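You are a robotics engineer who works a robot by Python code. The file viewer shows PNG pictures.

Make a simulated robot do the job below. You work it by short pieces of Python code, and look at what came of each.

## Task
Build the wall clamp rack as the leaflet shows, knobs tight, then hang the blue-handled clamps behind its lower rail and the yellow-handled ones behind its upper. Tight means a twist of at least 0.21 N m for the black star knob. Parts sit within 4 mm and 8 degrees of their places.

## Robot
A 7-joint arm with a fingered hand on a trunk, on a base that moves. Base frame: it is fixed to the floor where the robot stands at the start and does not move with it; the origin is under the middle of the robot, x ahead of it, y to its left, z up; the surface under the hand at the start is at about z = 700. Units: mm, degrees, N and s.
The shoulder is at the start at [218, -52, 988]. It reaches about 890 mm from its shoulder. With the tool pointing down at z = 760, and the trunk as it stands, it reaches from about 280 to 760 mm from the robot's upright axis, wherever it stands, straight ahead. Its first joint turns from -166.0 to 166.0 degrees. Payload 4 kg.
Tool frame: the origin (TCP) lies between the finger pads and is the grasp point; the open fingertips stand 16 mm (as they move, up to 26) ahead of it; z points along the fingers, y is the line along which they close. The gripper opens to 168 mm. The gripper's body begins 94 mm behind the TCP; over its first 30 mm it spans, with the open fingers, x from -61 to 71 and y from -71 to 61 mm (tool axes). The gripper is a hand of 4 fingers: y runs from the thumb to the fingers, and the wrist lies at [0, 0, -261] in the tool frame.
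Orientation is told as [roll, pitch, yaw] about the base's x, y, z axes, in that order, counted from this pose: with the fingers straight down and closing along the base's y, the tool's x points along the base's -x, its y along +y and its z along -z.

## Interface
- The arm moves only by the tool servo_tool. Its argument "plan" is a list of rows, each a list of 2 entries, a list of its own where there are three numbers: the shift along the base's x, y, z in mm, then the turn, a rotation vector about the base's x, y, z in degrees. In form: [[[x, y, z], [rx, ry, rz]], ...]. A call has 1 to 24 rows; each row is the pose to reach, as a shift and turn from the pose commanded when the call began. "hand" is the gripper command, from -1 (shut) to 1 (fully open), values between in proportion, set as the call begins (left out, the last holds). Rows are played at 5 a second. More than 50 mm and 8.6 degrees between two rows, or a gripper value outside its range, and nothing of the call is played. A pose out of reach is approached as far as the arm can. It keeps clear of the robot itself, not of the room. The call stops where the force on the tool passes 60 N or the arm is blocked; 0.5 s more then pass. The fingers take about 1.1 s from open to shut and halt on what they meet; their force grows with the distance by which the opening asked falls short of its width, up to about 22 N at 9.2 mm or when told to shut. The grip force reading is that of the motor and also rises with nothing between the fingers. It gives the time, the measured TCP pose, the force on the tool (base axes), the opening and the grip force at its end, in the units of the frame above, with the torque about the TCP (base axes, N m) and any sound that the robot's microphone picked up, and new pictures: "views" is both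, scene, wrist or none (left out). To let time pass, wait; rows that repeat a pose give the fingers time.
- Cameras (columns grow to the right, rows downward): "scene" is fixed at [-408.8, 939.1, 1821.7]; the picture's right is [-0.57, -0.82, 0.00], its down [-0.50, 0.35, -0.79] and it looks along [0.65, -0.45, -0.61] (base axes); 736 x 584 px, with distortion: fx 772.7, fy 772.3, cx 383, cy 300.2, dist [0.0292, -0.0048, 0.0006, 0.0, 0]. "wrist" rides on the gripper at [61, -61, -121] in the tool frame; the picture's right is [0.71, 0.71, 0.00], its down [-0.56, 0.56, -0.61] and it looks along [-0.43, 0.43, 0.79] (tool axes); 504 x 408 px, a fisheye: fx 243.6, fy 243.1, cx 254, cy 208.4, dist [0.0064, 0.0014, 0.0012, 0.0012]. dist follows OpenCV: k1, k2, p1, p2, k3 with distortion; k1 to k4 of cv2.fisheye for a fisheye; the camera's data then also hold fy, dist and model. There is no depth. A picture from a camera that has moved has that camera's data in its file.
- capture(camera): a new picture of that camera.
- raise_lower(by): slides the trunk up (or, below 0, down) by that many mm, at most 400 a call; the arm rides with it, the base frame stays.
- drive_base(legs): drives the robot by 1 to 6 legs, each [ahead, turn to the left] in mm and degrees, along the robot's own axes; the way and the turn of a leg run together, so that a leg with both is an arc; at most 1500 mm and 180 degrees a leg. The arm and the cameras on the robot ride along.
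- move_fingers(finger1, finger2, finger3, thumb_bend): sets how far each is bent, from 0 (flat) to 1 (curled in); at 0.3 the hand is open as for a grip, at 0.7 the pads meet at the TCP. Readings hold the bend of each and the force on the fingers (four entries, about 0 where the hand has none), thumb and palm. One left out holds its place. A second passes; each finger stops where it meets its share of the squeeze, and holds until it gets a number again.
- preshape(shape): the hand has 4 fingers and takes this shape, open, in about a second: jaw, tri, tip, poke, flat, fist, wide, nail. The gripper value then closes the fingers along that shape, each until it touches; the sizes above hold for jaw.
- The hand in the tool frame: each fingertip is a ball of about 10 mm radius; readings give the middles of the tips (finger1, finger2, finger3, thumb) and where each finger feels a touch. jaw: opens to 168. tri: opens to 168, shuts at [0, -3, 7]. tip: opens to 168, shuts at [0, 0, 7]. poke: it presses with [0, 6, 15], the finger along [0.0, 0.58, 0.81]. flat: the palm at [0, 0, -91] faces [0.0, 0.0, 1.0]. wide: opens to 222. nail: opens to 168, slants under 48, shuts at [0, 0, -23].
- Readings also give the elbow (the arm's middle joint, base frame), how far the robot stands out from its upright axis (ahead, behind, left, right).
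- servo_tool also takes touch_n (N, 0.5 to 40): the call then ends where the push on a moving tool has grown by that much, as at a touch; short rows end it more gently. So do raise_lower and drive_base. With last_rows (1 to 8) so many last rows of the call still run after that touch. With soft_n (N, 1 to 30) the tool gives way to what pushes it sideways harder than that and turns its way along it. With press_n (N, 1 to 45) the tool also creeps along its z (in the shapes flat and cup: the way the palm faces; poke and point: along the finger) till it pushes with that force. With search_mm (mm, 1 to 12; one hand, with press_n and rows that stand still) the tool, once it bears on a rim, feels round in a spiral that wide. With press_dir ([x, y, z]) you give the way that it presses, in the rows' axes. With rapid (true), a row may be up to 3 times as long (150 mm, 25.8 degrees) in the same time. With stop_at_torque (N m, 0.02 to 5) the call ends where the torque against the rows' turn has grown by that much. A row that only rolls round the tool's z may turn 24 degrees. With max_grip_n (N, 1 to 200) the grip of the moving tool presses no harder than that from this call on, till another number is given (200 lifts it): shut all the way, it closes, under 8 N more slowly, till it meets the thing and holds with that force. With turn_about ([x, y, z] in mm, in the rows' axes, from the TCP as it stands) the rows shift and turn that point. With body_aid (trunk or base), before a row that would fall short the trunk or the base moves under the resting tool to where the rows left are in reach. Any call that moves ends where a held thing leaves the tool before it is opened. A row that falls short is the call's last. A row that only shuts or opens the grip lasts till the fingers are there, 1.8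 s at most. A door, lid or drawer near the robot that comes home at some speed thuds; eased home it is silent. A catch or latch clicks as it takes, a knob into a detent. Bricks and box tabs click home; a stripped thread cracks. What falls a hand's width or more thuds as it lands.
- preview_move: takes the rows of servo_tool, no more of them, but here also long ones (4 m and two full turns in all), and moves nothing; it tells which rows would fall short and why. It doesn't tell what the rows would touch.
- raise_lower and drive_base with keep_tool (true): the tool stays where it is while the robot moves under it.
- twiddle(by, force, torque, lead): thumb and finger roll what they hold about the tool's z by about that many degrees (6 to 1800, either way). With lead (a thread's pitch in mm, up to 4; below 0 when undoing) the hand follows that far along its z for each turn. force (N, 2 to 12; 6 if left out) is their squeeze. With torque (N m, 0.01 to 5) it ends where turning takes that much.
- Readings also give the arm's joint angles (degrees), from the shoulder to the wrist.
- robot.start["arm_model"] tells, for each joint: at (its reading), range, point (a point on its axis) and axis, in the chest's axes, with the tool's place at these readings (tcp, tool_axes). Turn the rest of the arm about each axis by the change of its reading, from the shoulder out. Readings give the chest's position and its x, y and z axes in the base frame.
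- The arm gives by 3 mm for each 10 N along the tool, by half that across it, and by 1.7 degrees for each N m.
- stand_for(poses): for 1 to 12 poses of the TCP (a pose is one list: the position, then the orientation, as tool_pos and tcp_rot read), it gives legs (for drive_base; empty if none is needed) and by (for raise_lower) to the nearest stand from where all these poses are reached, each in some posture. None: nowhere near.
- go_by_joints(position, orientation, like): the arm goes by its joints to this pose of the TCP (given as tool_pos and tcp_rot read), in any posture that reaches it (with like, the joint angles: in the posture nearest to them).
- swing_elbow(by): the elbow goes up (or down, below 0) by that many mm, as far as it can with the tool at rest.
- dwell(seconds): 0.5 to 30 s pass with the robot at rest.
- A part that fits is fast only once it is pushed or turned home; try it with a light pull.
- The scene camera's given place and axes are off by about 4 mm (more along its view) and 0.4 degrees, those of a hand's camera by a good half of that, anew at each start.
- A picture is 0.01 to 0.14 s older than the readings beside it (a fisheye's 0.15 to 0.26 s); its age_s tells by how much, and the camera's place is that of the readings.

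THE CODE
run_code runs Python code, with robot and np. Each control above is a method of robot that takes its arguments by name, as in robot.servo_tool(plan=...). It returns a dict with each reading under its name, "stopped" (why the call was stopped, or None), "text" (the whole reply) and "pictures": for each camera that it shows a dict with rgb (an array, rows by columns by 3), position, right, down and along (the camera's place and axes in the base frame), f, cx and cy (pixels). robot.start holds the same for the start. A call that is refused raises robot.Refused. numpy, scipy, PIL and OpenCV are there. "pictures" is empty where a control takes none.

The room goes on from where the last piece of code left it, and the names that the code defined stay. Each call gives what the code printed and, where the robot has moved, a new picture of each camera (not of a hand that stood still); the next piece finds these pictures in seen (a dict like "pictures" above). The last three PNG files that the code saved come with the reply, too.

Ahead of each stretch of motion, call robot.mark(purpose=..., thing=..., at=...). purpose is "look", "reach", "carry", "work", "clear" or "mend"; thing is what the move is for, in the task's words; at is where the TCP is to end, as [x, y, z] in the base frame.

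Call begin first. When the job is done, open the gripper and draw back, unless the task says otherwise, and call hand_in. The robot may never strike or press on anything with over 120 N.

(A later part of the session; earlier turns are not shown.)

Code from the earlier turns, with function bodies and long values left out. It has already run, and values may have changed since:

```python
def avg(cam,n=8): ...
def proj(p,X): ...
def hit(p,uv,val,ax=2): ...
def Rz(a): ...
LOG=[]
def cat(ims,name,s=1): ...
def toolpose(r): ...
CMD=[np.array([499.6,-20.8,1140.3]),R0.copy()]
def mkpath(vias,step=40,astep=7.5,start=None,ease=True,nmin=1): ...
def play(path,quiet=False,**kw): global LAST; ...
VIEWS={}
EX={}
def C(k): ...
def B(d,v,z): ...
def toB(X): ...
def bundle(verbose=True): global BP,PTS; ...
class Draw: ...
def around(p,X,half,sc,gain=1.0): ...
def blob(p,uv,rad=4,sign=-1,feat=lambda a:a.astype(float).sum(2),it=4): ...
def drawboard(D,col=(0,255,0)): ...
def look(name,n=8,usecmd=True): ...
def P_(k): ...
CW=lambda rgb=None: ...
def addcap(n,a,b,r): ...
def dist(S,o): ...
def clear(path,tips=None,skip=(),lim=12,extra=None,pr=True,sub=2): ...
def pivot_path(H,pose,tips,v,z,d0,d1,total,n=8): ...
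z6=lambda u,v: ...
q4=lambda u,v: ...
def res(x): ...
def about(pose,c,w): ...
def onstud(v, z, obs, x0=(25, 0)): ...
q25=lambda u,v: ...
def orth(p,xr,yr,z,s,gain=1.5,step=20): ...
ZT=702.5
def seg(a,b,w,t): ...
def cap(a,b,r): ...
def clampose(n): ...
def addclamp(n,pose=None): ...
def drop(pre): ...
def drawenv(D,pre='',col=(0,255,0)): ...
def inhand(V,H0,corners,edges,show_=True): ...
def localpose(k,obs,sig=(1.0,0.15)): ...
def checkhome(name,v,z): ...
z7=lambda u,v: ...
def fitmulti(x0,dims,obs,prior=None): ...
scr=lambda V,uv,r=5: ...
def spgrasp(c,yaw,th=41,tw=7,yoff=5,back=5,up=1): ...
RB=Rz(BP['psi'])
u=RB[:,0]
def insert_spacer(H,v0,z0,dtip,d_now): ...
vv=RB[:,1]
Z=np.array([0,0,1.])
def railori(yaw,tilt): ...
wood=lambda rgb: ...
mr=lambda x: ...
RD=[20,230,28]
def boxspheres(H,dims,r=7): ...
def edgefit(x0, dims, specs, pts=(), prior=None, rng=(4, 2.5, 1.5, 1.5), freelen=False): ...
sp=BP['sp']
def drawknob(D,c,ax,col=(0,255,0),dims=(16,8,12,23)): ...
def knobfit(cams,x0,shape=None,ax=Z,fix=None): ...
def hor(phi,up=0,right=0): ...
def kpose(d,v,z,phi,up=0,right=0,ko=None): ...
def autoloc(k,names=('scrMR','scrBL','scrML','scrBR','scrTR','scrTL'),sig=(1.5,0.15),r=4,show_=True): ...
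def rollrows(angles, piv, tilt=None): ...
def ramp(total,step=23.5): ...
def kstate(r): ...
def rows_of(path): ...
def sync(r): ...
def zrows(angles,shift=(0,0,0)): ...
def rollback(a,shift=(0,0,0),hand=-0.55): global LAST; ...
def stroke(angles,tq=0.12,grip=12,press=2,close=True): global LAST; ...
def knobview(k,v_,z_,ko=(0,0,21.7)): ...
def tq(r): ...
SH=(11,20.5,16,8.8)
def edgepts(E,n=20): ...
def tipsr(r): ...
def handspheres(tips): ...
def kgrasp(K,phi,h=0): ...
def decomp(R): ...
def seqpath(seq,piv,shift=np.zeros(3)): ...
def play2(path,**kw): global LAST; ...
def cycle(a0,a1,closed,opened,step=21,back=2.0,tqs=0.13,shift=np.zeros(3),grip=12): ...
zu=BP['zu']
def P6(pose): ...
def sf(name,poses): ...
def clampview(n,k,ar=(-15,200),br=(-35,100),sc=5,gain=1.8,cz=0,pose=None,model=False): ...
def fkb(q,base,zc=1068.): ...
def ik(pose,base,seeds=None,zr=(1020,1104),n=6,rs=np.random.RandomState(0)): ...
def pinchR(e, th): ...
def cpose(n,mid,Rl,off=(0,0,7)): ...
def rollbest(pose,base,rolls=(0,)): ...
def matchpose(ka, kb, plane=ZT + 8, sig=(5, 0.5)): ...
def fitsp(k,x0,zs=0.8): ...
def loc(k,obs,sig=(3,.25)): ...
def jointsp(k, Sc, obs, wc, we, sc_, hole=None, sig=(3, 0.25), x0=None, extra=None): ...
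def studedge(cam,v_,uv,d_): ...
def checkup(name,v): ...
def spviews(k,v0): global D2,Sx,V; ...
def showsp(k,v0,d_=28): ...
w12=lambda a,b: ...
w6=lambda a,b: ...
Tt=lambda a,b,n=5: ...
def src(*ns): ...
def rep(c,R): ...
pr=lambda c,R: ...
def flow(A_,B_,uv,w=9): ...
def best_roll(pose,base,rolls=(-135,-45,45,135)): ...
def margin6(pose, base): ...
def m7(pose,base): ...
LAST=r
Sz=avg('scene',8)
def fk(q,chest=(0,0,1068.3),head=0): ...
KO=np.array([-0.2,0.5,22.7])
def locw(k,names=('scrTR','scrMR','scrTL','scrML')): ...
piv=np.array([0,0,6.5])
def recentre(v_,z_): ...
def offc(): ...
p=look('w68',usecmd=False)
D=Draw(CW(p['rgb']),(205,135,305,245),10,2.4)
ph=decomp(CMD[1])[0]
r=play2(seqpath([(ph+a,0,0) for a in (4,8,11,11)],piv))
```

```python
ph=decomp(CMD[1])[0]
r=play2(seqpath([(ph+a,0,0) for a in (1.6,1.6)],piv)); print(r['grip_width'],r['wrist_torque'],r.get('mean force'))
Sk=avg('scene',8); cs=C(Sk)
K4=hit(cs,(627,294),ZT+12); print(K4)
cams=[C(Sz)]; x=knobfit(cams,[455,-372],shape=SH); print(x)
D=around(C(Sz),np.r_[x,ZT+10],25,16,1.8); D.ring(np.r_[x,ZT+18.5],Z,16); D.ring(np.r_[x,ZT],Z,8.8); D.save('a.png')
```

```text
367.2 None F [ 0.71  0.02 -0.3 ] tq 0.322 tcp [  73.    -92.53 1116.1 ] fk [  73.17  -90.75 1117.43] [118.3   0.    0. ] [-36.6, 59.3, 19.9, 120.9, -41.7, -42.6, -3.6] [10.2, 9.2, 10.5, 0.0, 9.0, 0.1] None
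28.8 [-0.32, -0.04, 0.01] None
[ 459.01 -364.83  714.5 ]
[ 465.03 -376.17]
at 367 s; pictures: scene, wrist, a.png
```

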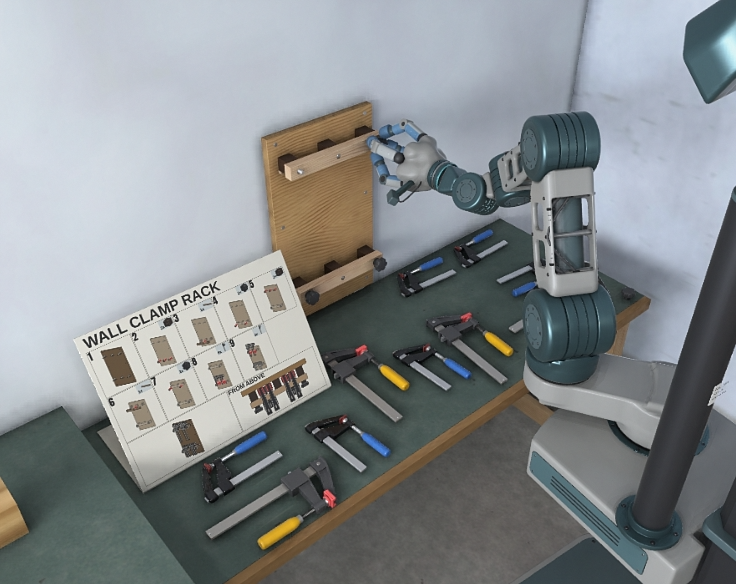

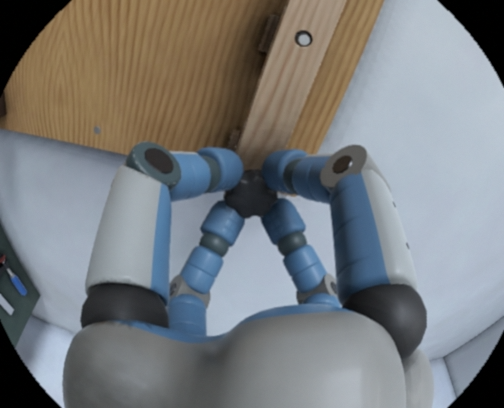

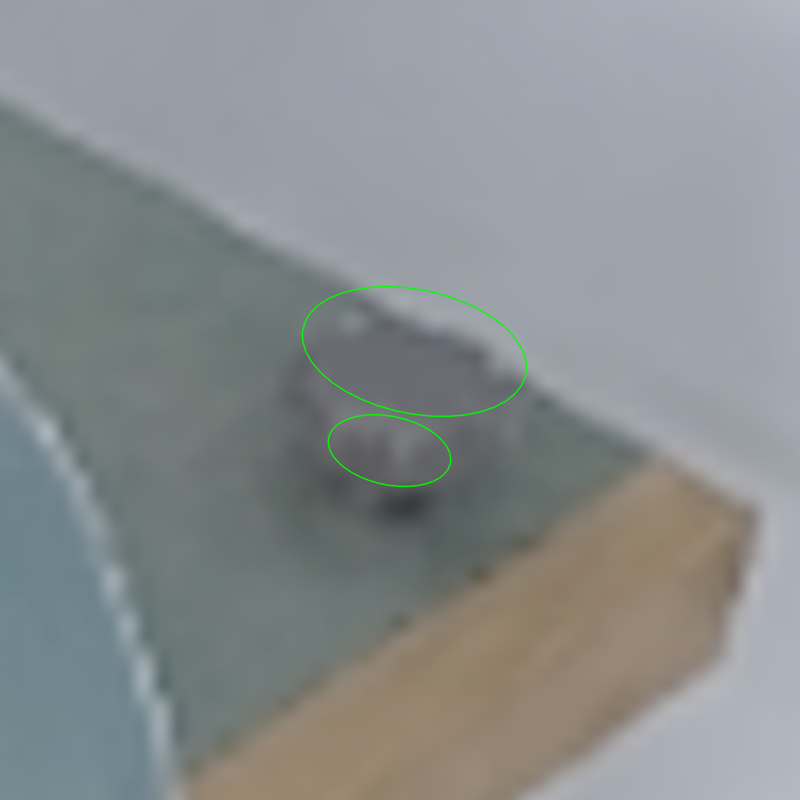

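```python
addcap('NUR',B(66,-sp,zu),B(67,-sp,zu),16); K4=np.array([459,-365.5,ZT])
P0=(CMD[0].copy(),CMD[1].copy()); g=kgrasp(K4,35)
out=[(P0[0],P0[1]),(P0[0]-u*6,P0[1]),(P0[0]-u*22,P0[1])]
vias=[(P0[0]-u*70-vv*25-Z*8,hor(112,6)),(np.array([590,-90,1010.]),hor(80,45)),(np.array([480,-320,860.]),hor(42,84)),(g[0]+Z*80,g[1]),(g[0]+Z*45,g[1])]
path=out+mkpath(vias,step=45,astep=8,start=out[-1]); path+=[path[-1]]
clear(path,tips=tipsr(33),lim=25); print(len(path)); pv=robot.preview_move(plan=rows_of(path)); print(pv['text'][:400])
if 'every row is in reach' in pv['text']:
    robot.mark(purpose='clear',thing='black star knob, upper right',at=[float(x) for x in out[-1][0]])
    r=play(out,hand=-0.45,quiet=True)
    robot.mark(purpose='reach',thing='black star knob (fourth)',at=[float(x) for x in g[0]])
    r=play(path[3:])
    p=look('w69'); x=knobfit([C('w69')],K4[:2],shape=SH); print(x)
    D=around(C('w69'),K4+Z*12,45,10,1.8); D.ring(np.r_[x,ZT+18.5],Z,16); D.ring(np.r_[x,ZT],Z,8.8); D.save('a.png')
```

```text
clear {'studUR': (18.1, 'f3t', 0), 'RU': (4.3, 'f1t', 0), 'NUR': (5.1, 'f3t', 0)}
22
every row is in reach
fingertips at the last pose, as now bent (base frame): [[442.0, -356.0, 765.0], [469.0, -348.0, 765.0], [479.0, -376.0, 765.0], [448.0, -386.0, 766.0]]
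clock=372.9; stopped=None; tool_pos=[459.2, -366.4, 771.6]; tcp_rot=[0.2, 0.1, -28.2]; contact_force=[-0.3, 0.1, 0.3]; wrist_torque=[0.02, 0.0, -0.02]; grip_width=47.1; gripper_force=0.0; bend=[0.59, 0.59, 0.59, 0.59]; finger forces=[0.0, 0.0, 0.0, 0.0, 0.0, 0.0]; fingertips=[[32.7, 0.0, 7.0], [-0.1, 32.4, 5.9], [-32.6, 0.5, 6.1], [0.0, -31.7, 7.6]]; joint angles=[14.2, 44.7, 55.3, 74.6, -0.1, 50.4, -120.7]
  err [ 0.2 -0.9  1.1] [ 0.22 -0.01  0.28]
[ 458.79 -371.18]
at 373 s; pictures: scene, wrist, a.png
```

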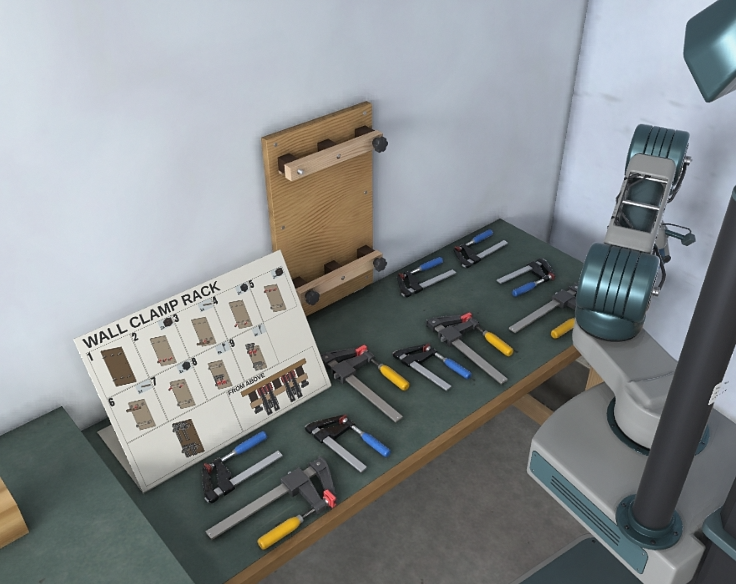

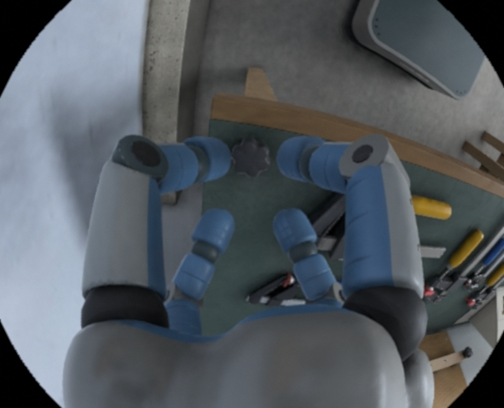

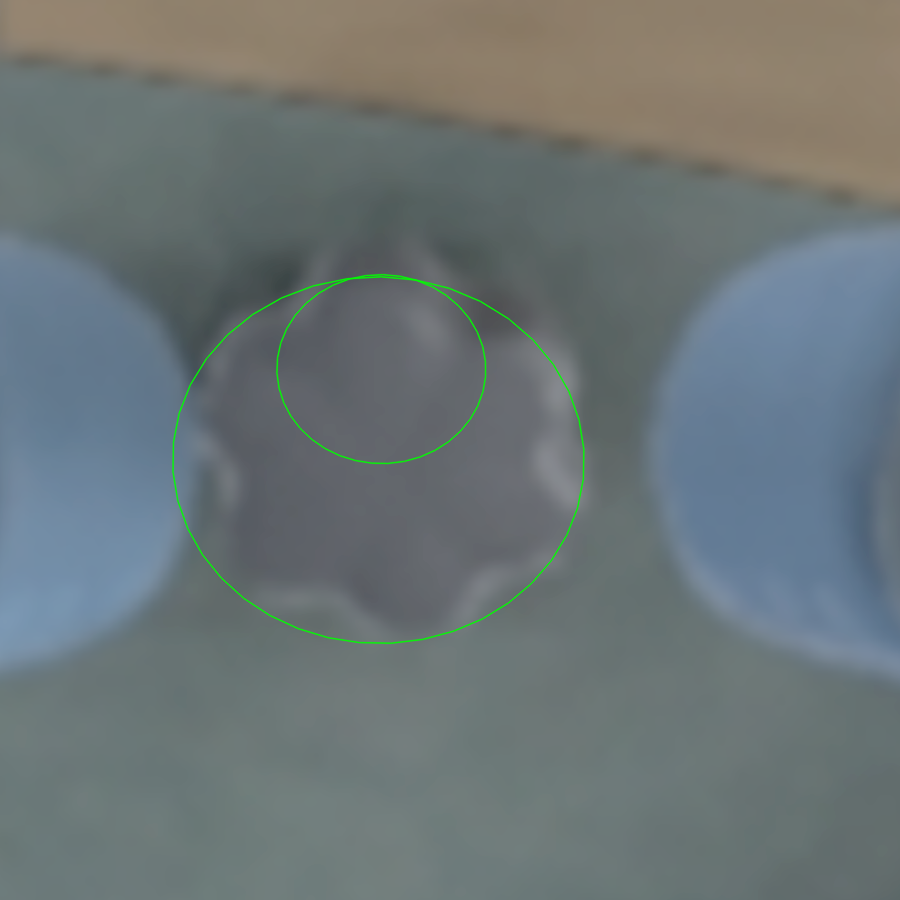

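```python
K4=np.array([458.0,-370.2,ZT]); g=kgrasp(K4,35)
path=mkpath([(g[0]+Z*20,g[1]),g],step=16,astep=6); clear(path,tips=tipsr(33),lim=15)
robot.mark(purpose='reach',thing='black star knob (fourth)',at=[float(x) for x in g[0]])
r=play(path,quiet=True)
r=play([g]*5,hand=-1,max_grip_n=12)
drop('K4')
```

```text
clear {'K4': (3.3, 'f2t', 3), 'table': (6.5, 'f1t', 3)}
clock=376.5; stopped=None; tool_pos=[459.2, -369.1, 725.3]; tcp_rot=[-0.1, 0.1, -28.1]; contact_force=[0.9, -0.9, 0.1]; wrist_torque=[-0.04, -0.04, 0.03]; grip_width=25.0; gripper_force=11.9; bend=[0.65, 0.64, 0.64, 0.65]; finger forces=[10.5, 10.2, 9.9, 0.1, 10.9, 0.1]; fingertips=[[20.0, -0.3, 6.2], [0.3, 22.5, 5.5], [-21.7, 0.0, 6.6], [0.2, -19.2, 6.2]]; joint angles=[15.8, 42.9, 61.7, 72.5, -0.1, 45.8, -120.5]
  err [ 1.2  1.1 -0.2] [-0.04  0.14  0.38]
at 377 s; pictures: scene, wrist
```

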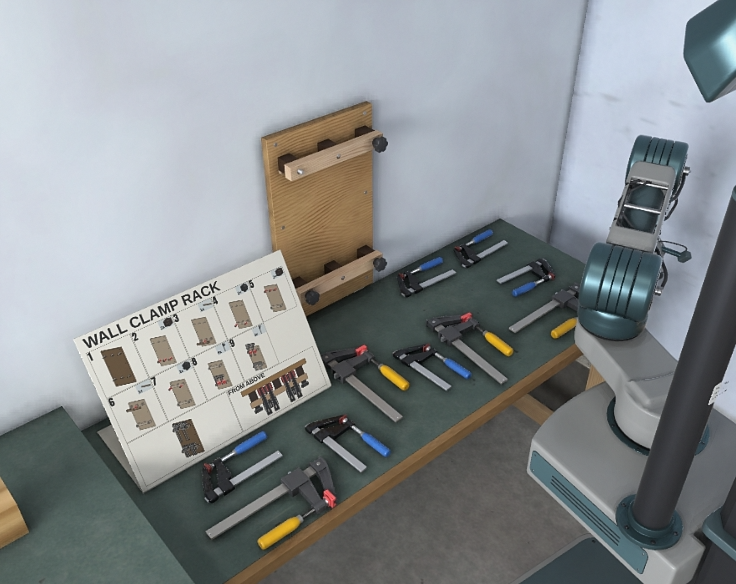

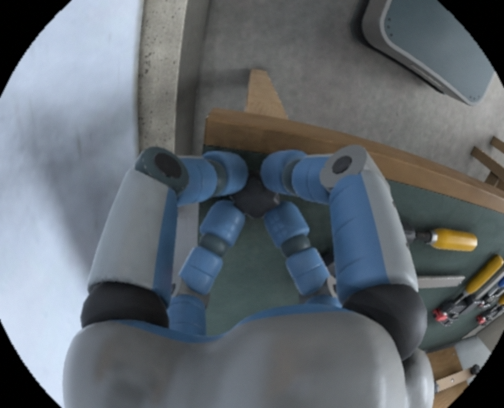

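```python
KO=np.array([-0.4,0.6,22.7]); BIAS=np.zeros(3); PH=-40
tgt=kpose(73,sp,zu,PH)
vias=[(CMD[0]+Z*50,CMD[1]),(np.array([520,-230,880.]),hor(18,70)),(np.array([620,60,1030.]),hor(-12,35)),kpose(125,sp-25,zu-14,PH+3,7),kpose(92,sp-1,zu-1,PH,1),tgt]
path=mkpath(vias,step=46,astep=8); path+=[path[-1]]
clear(path,lim=40); print(len(path)); pv=robot.preview_move(plan=rows_of(path)); print(pv['text'][:400])
if 'every row is in reach' in pv['text']:
    robot.mark(purpose='carry',thing='black star knob to the upper left stud',at=[float(x) for x in kpose(62,sp,zu,PH)[0]])
    r=play(path); print(r["joints allow a turn about the tool's z of"])
    p=look('w70'); Sx=avg('scene',8)
    D=Draw(C('w70'),(0,0,504,408),3.5,1.3); drawboard(D); D.box3(B(42,0,zu),RB,RD); D.save('a.png')
```

```text
clear {'table': (29.2, 'f3t', 0), 'studUL': (23.1, 'f4t', 21), 'RU': (27.2, 'f3t', 21)}
22
every row is in reach
fingertips at the last pose, as now bent (base frame): [[722.0, 306.0, 1101.0], [718.0, 336.0, 1102.0], [719.0, 333.0, 1133.0], [722.0, 304.0, 1129.0]]
clock=382.1; stopped=None; tool_pos=[712.8, 317.6, 1116.7]; tcp_rot=[-89.7, -49.5, 96.3]; contact_force=[0.5, -0.1, 0.1]; wrist_torque=[-0.04, 0.01, 0.01]; grip_width=25.3; gripper_force=12.3; bend=[0.65, 0.64, 0.64, 0.65]; finger forces=[10.5, 10.8, 10.8, 0.0, 10.9, 0.0]; fingertips=[[20.0, -0.3, 6.2], [0.3, 22.5, 5.5], [-21.7, 0.0, 6.6], [0.2, -19.2, 6.2]]; joint angles=[-67.5, 58.2, 19.8, 117.2, 3.8, -46.7, -127.7]
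  err [-1.38 -0.39  0.57] [-0.52  0.14  0.01]
[300.0, -80.0]
at 382 s; pictures: scene, wrist, a.png
```

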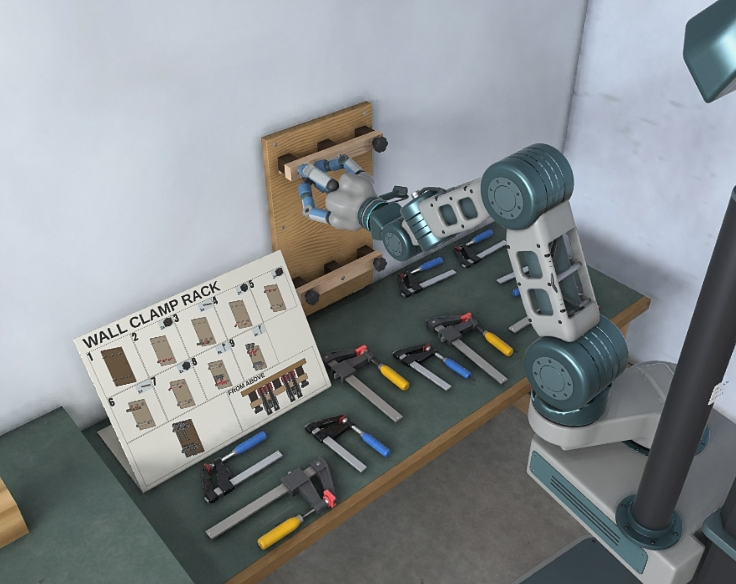

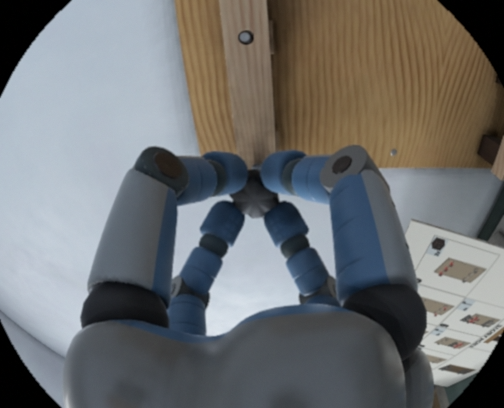

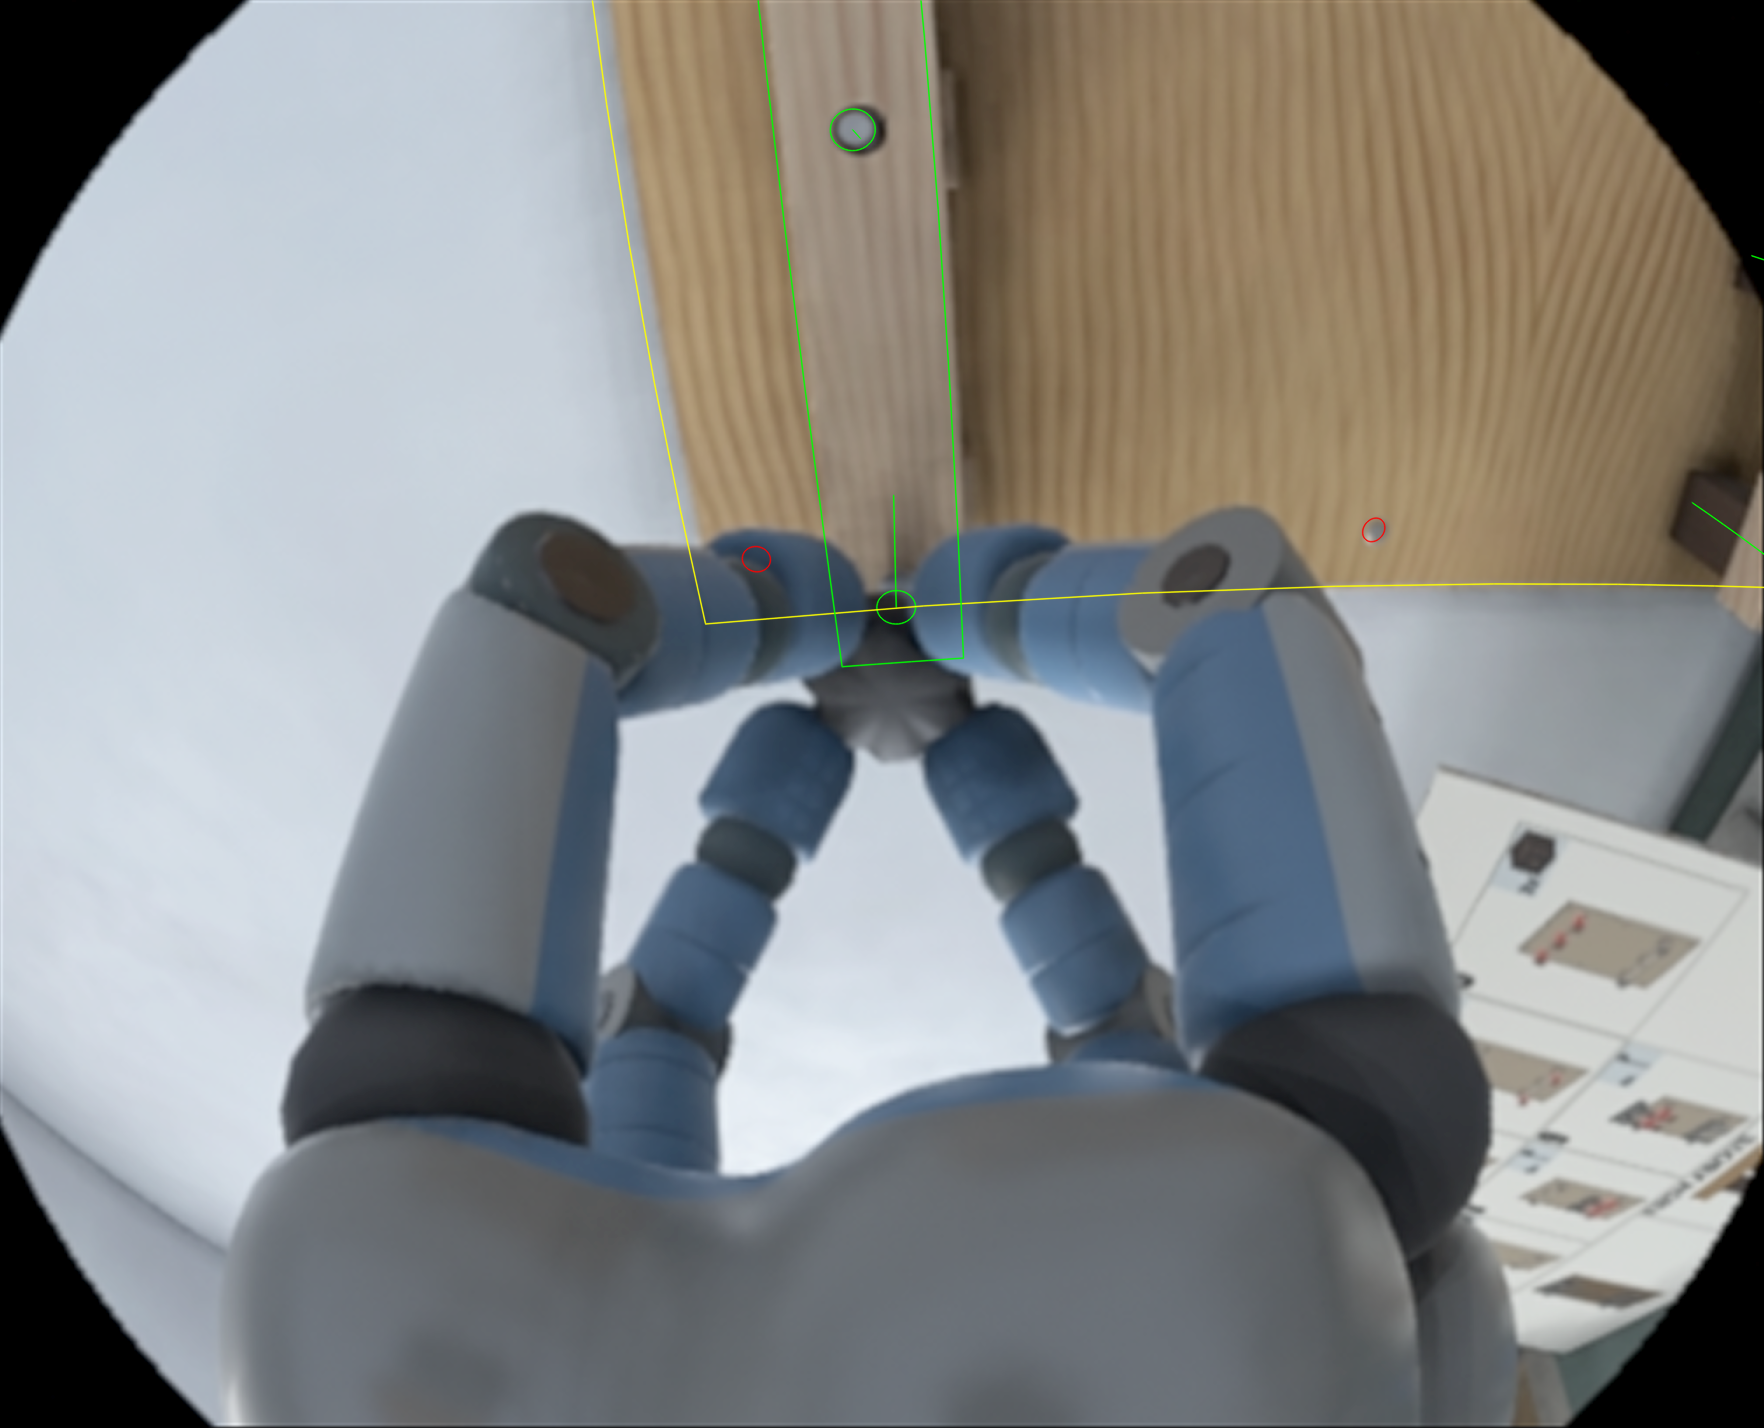

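```python
cw=C('w70'); obs={'scrML':scr(VIEWS['w70'],scr(VIEWS['w70'],proj(cw,PTS['scrML'])[0],5),4.5),'tUM':blob(VIEWS['w70'],proj(cw,PTS['tUM'])[0]+[.7,0],6.5,1)}
print(obs); tp=loc('w70',obs,(2,.2))
knobview('w70',sp,zu,KO)
cs=C(Sx); D=around(cs,B(70,sp,zu),30,16,1.8); k=tp[0]+tp[1]@KO; D.ring(k,tp[1][:,2],8.8); D.ring(k-tp[1][:,2]*18.5,tp[1][:,2],16); D.ring(B(62,sp,zu),u,4,(255,0,0))
for t in LAST['fingertips']: D.ball(tp[0]+tp[1]@np.array(t),10,(255,255,0))
D.save('b.png'); print('mouth',toB(k)-[0,sp,zu])
```

```text
{'scrML': array([393.2 , 151.96]), 'tUM': array([244.29,  36.51])}
local [ 1.06  0.35  0.43 -0.07 -0.04 -0.03] [ 0.05 -0.29 -0.03  0.19]
real-cmd [1.13 0.39 0.47] [-0.45  0.14  0.05]
mouth [71.87  0.41  0.41]
at 382 s; pictures: loc.png, a.png, b.png
```

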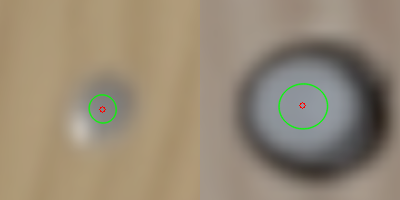

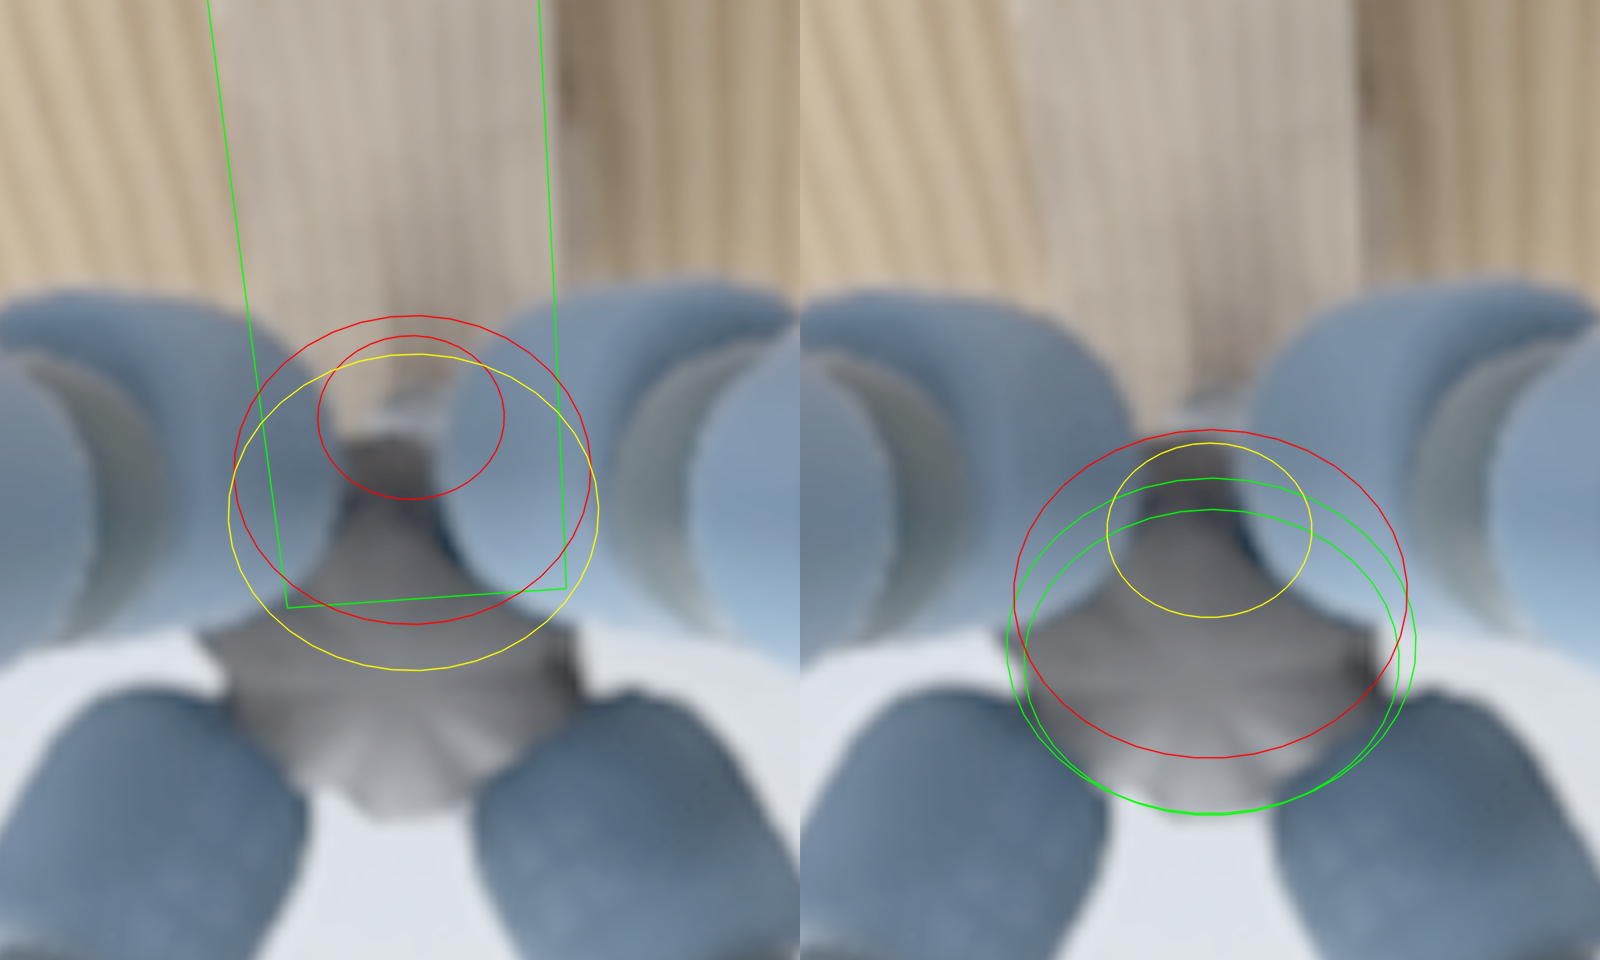

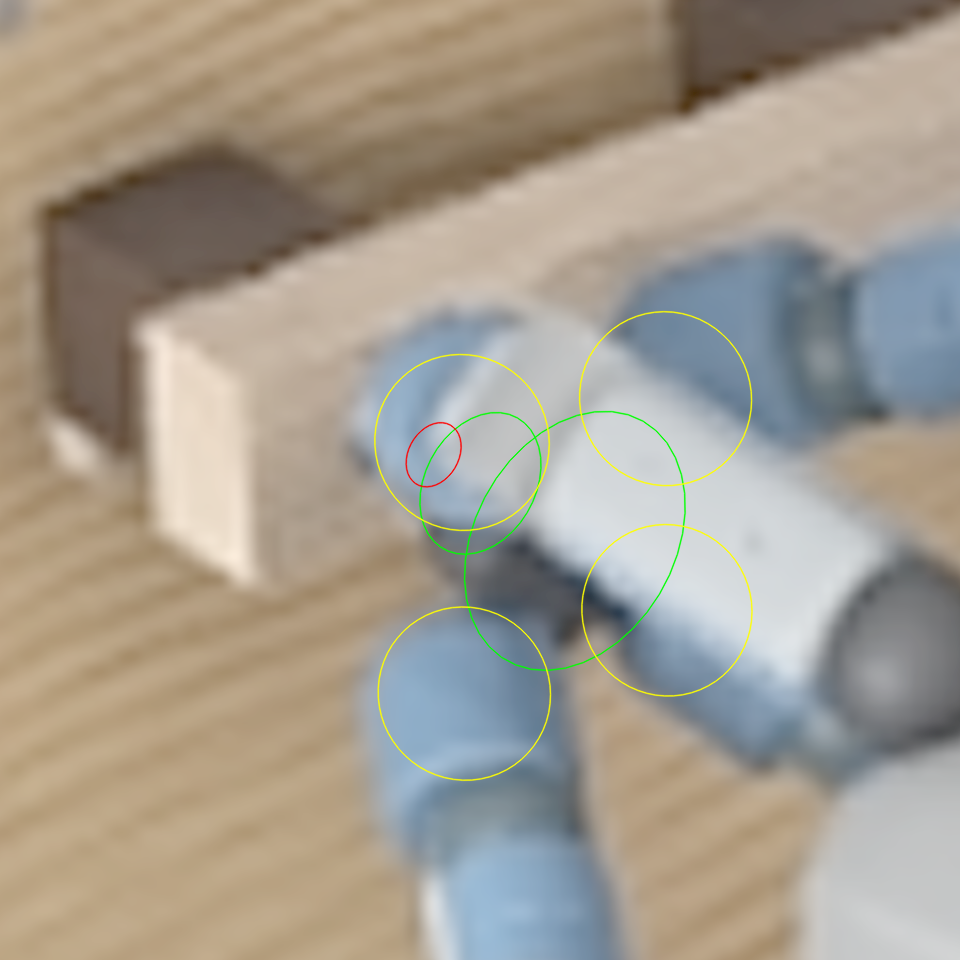

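```python
BIAS=tp[0]-CMD[0]; KO=np.array([-1.2,-0.2,22.6])
path=[kpose(d,sp,zu,ph) for d,ph in ((70.5,-48),(68,-58),(65.5,-65),(63,-67),(61,-67),(59.5,-67),(58,-67),(56.5,-67),(55,-67))]
robot.mark(purpose='carry',thing='black star knob onto the upper left stud',at=[float(x) for x in kpose(59,sp,zu,-67)[0]])
r=play(path,touch_n=3); print('mouth',toB(CMD[0]+BIAS+CMD[1]@KO)-[0,sp,zu],'F',RB.T@np.array(r['contact_force']),r["joints allow a turn about the tool's z of"])
p=look('w71',usecmd=False); cw=C('w71'); obs={'scrML':scr(VIEWS['w71'],scr(VIEWS['w71'],proj(cw,PTS['scrML'])[0],5),4.5),'tUM':blob(VIEWS['w71'],proj(cw,PTS['tUM'])[0]+[.7,0],6.5,1)}
tp=loc('w71',obs,(2,.2)); knobview('w71',sp,zu,KO); print('mouth',toB(tp[0]+tp[1]@KO)-[0,sp,zu])
```

```text
Traceback (most recent call last):
  File "code208", line 4, in <module>
    r=play(path,touch_n=3); print('mouth',toB(CMD[0]+BIAS+CMD[1]@KO)-[0,sp,zu],'F',RB.T@np.array(r['contact_force']),r["joints allow a turn about the tool's z of"])
  File "code8", line 29, in play
    r=robot.servo_tool(plan=rows_of(part),**kw); LAST=r
Refused: row 2 steps farther than a row can; nothing moved
at 382 s; pictures: scene, wrist
```

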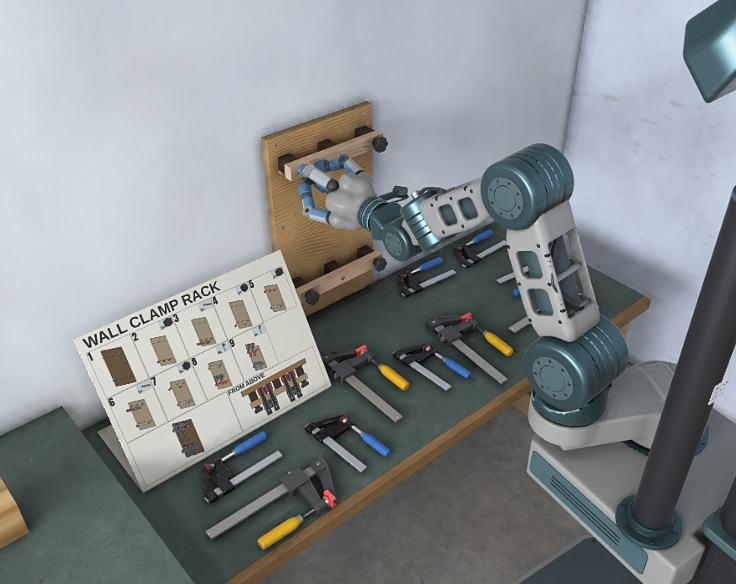

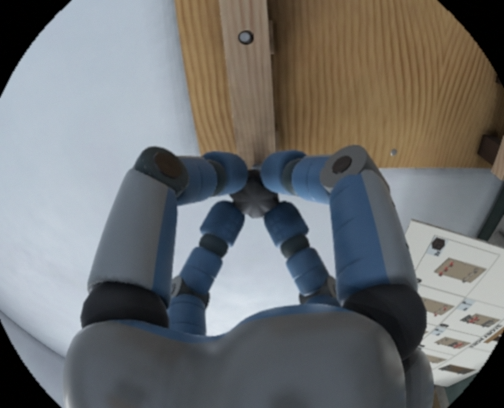

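```python
path=[kpose(d,sp,zu,ph) for d,ph in ((70.5,-47),(68.5,-55),(66,-63),(63.5,-67),(61,-67),(59.5,-67),(58,-67),(56.5,-67),(55,-67))]
r=play(path,touch_n=3); print('mouth',toB(CMD[0]+BIAS+CMD[1]@KO)-[0,sp,zu],'F',RB.T@np.array(r['contact_force']),r["joints allow a turn about the tool's z of"])
p=look('w71',usecmd=False); cw=C('w71'); obs={'scrML':scr(VIEWS['w71'],scr(VIEWS['w71'],proj(cw,PTS['scrML'])[0],5),4.5),'tUM':blob(VIEWS['w71'],proj(cw,PTS['tUM'])[0]+[.7,0],6.5,1)}
tp=loc('w71',obs,(2,.2)); knobview('w71',sp,zu,KO); print('mouth',toB(tp[0]+tp[1]@KO)-[0,sp,zu])
```

```text
!! resync; aim was [ 731.12  319.22 1114.93] [-90.   -23.    96.52] | clock: 383.8
clock=383.8; stopped=stopped in row 6: the force on the tool changed by as much as was asked; the commanded pose now lies on the row's line, as far along as the tool got; tool_pos=[722.2, 318.0, 1115.4]; tcp_rot=[-90.1, -22.9, 96.5]; contact_force=[-2.3, -0.3, -0.8]; wrist_torque=[0.01, 0.0, 0.04]; grip_width=25.4; gripper_force=12.1; bend=[0.65, 0.64, 0.64, 0.65]; finger forces=[10.7, 11.2, 11.0, 0.0, 11.3, 0.1]; fingertips=[[20.0, -0.3, 6.2], [0.3, 22.5, 5.5], [-21.7, 0.0, 6.6], [0.2, -19.2, 6.2]]; joint angles=[-63.0, 52.2, 19.8, 118.2, 6.2, -48.0, -152.5]
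mouth [64.01 -0.22  0.5 ] F [-2.32 -0.04 -0.8 ] [330.0, -50.0]
local [ 0.28 -1.34 -1.07 -0.1   0.03 -0.06] [ 0.29 -0.16 -0.05  0.06]
real-cmd [ 0.94 -1.78 -1.47] [-0.09 -0.04  0.01]
mouth [64.2  -2.39 -1.42]
at 384 s; pictures: scene, wrist, loc.png, a.png
```

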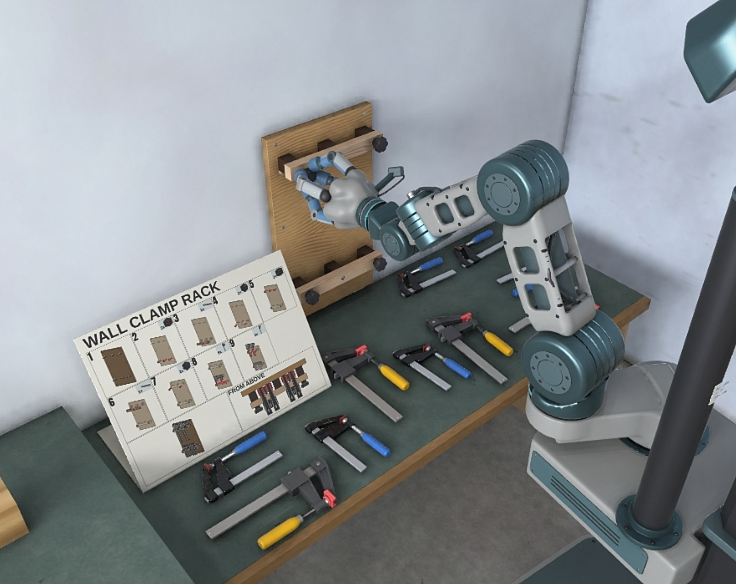

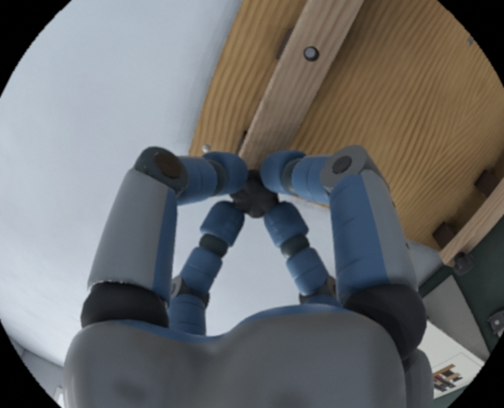

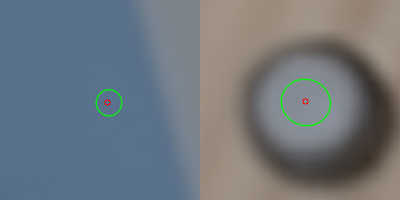

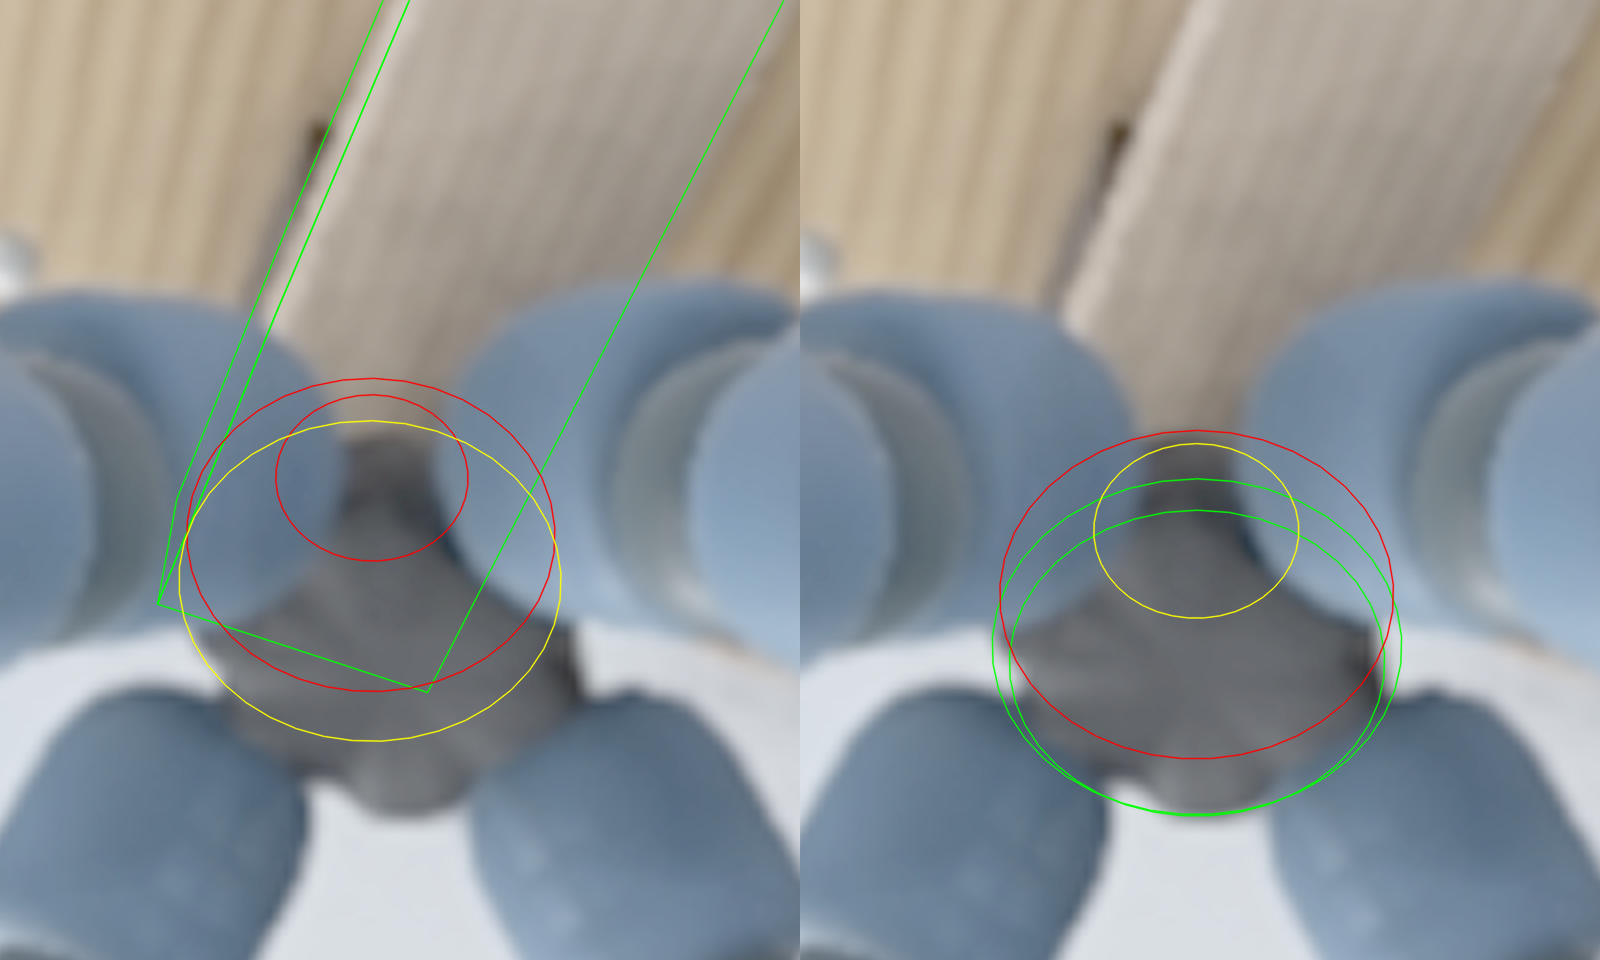

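```python
EX.pop('w71'); cw=C('w71')
ims=[]
for n in ('scrTL','scrMR','tUM'):
    D=around(cw,PTS[n],12,20,1.4); D.ball(PTS[n],1); D.ring(PTS[n],u,4); ims.append(D.im); print(n,proj(cw,PTS[n]),D.box)
cat(ims,'a.png')
Sx=avg('scene',8); cs=C(Sx); tp=P_('w71'); D=around(cs,B(70,sp,zu),30,16,1.8); k=tp[0]+tp[1]@KO; D.ring(k,tp[1][:,2],8.8); D.ring(k-tp[1][:,2]*18.5,tp[1][:,2],16); D.ring(B(62,sp,zu),u,4,(255,0,0)); D.save('b.png'); print(toB(k)-[0,sp,zu])
```

```text
scrTL [[207.54 146.35]] [196. 134. 220. 158.]
scrMR [[469.93  41.06]] [458.  29. 482.  53.]
tUM [[312.25  50.86]] [300.  39. 324.  63.]
[64.38 -0.83 -0.11]
at 384 s; pictures: a.png, b.png
```

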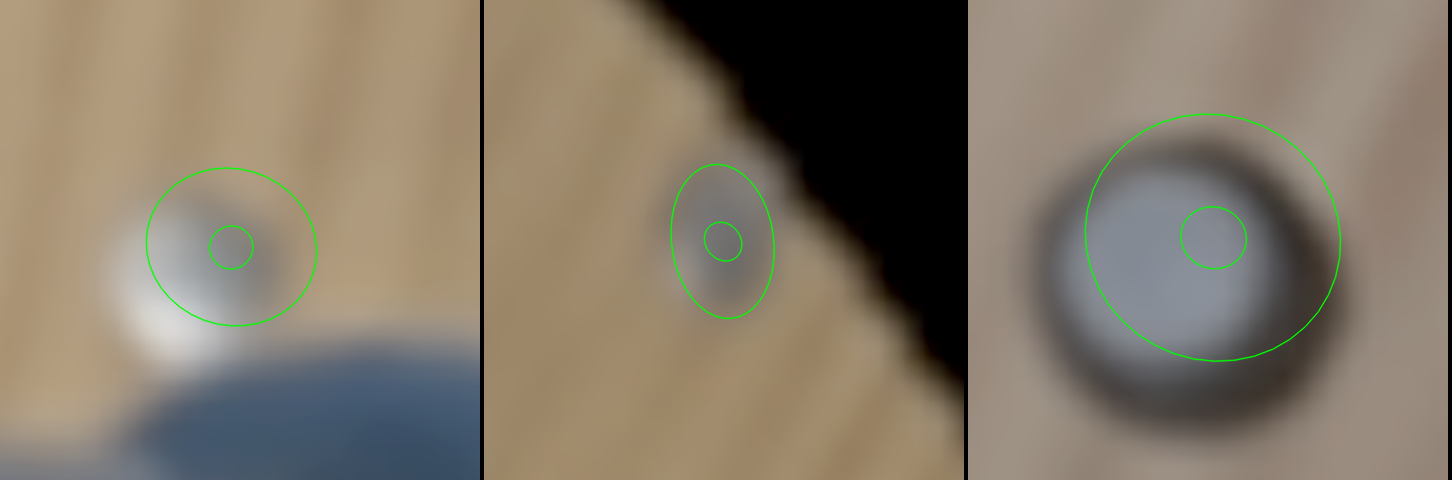

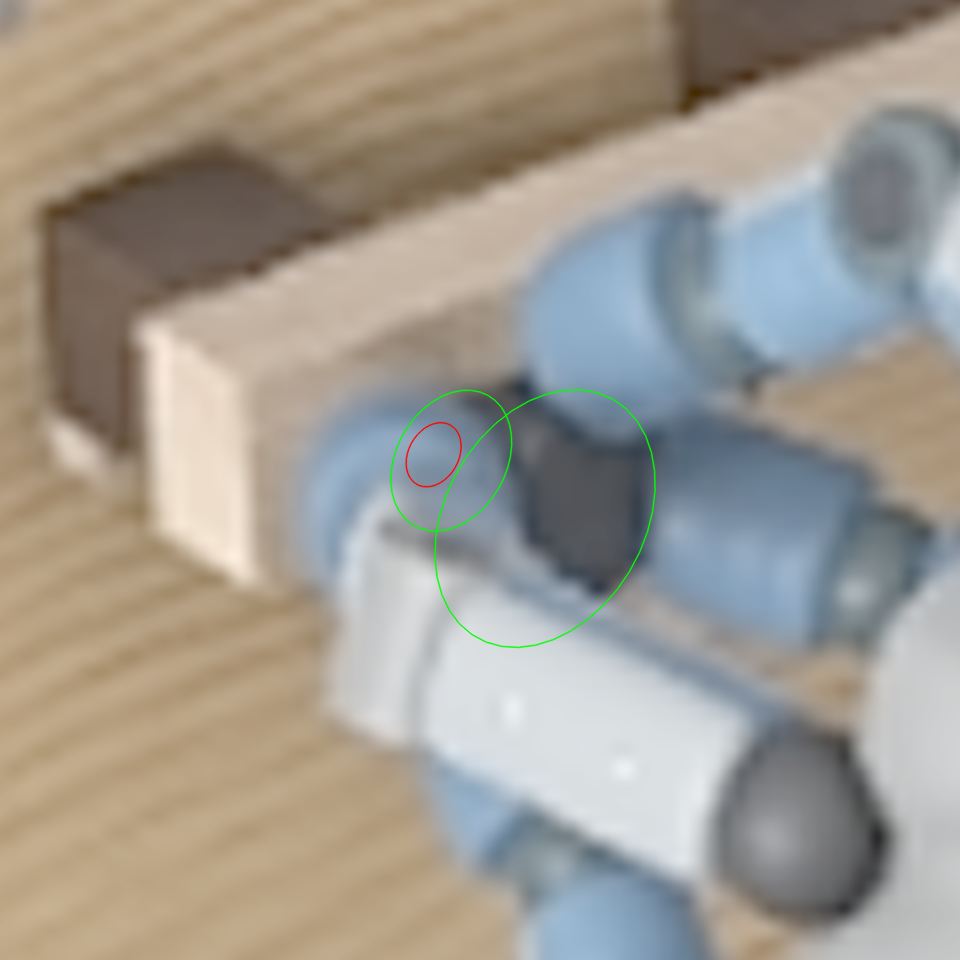

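```python
obs={'scrTL':np.array([196+195/20,134+278/20]),'scrMR':np.array([458+(716-484)/20,29+244/20]),'tUM':np.array([300+(1168-968)/20,39+268/20])}
tp=loc('w71',obs,(2,.25)); print('mouth',toB(tp[0]+tp[1]@KO)-[0,sp,zu]); print('tool axes in board',(RB.T@tp[1]).round(2))
```

```text
local [ 1.34 -1.51 -0.99  0.07  0.04  0.03] [ 0.22  0.12 -0.22  0.36  0.01 -0.4 ]
real-cmd [ 1.86 -1.8  -1.15] [ 0.07 -0.05  0.09]
mouth [63.28 -2.38 -1.09]
tool axes in board [[ 0.    0.    1.  ]
 [-0.92  0.39  0.  ]
 [-0.39 -0.92  0.  ]]
at 384 s; pictures: loc.png
```

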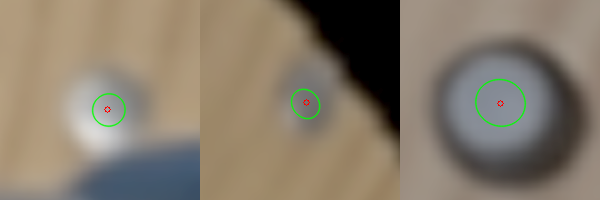

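```python
BIAS=tp[0]-CMD[0]-u*0.6
path=[kpose(64.6,sp-1.2,zu-.5,-67),kpose(64.6,sp+.2,zu+.1,-67)]+[kpose(d,sp,zu,-67) for d in (63,61.5,60,58.5,57,55.5)]
robot.mark(purpose='carry',thing='black star knob onto the upper left stud',at=[float(x) for x in kpose(59,sp,zu,-67)[0]])
r=play(path[:2],quiet=True); r=play(path[2:],touch_n=3); print('mouth',toB(CMD[0]+BIAS+CMD[1]@KO)-[0,sp,zu],'F',RB.T@np.array(r['contact_force']),r["joints allow a turn about the tool's z of"])
```

```text
!! resync; aim was [ 730.25  321.33 1116.55] [-90.   -23.    96.52] | clock: 387.1
clock=387.1; stopped=stopped in row 6: the force on the tool changed by as much as was asked; the commanded pose now lies on the row's line, as far along as the tool got; tool_pos=[727.6, 321.5, 1116.0]; tcp_rot=[-89.9, -22.7, 96.6]; contact_force=[0.8, 1.6, -0.2]; wrist_torque=[-0.02, 0.0, -0.02]; grip_width=25.3; gripper_force=12.1; bend=[0.65, 0.64, 0.64, 0.65]; finger forces=[10.3, 11.0, 11.1, 0.0, 11.1, 0.1]; fingertips=[[20.0, -0.3, 6.2], [0.3, 22.5, 5.5], [-21.7, 0.0, 6.6], [0.2, -19.2, 6.2]]; joint angles=[-62.7, 51.3, 20.3, 116.8, 6.8, -46.8, -152.5]
mouth [58.12  0.52 -0.59] F [ 0.98  1.5  -0.2 ] [330.0, -50.0]
at 387 s; pictures: scene, wrist
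```

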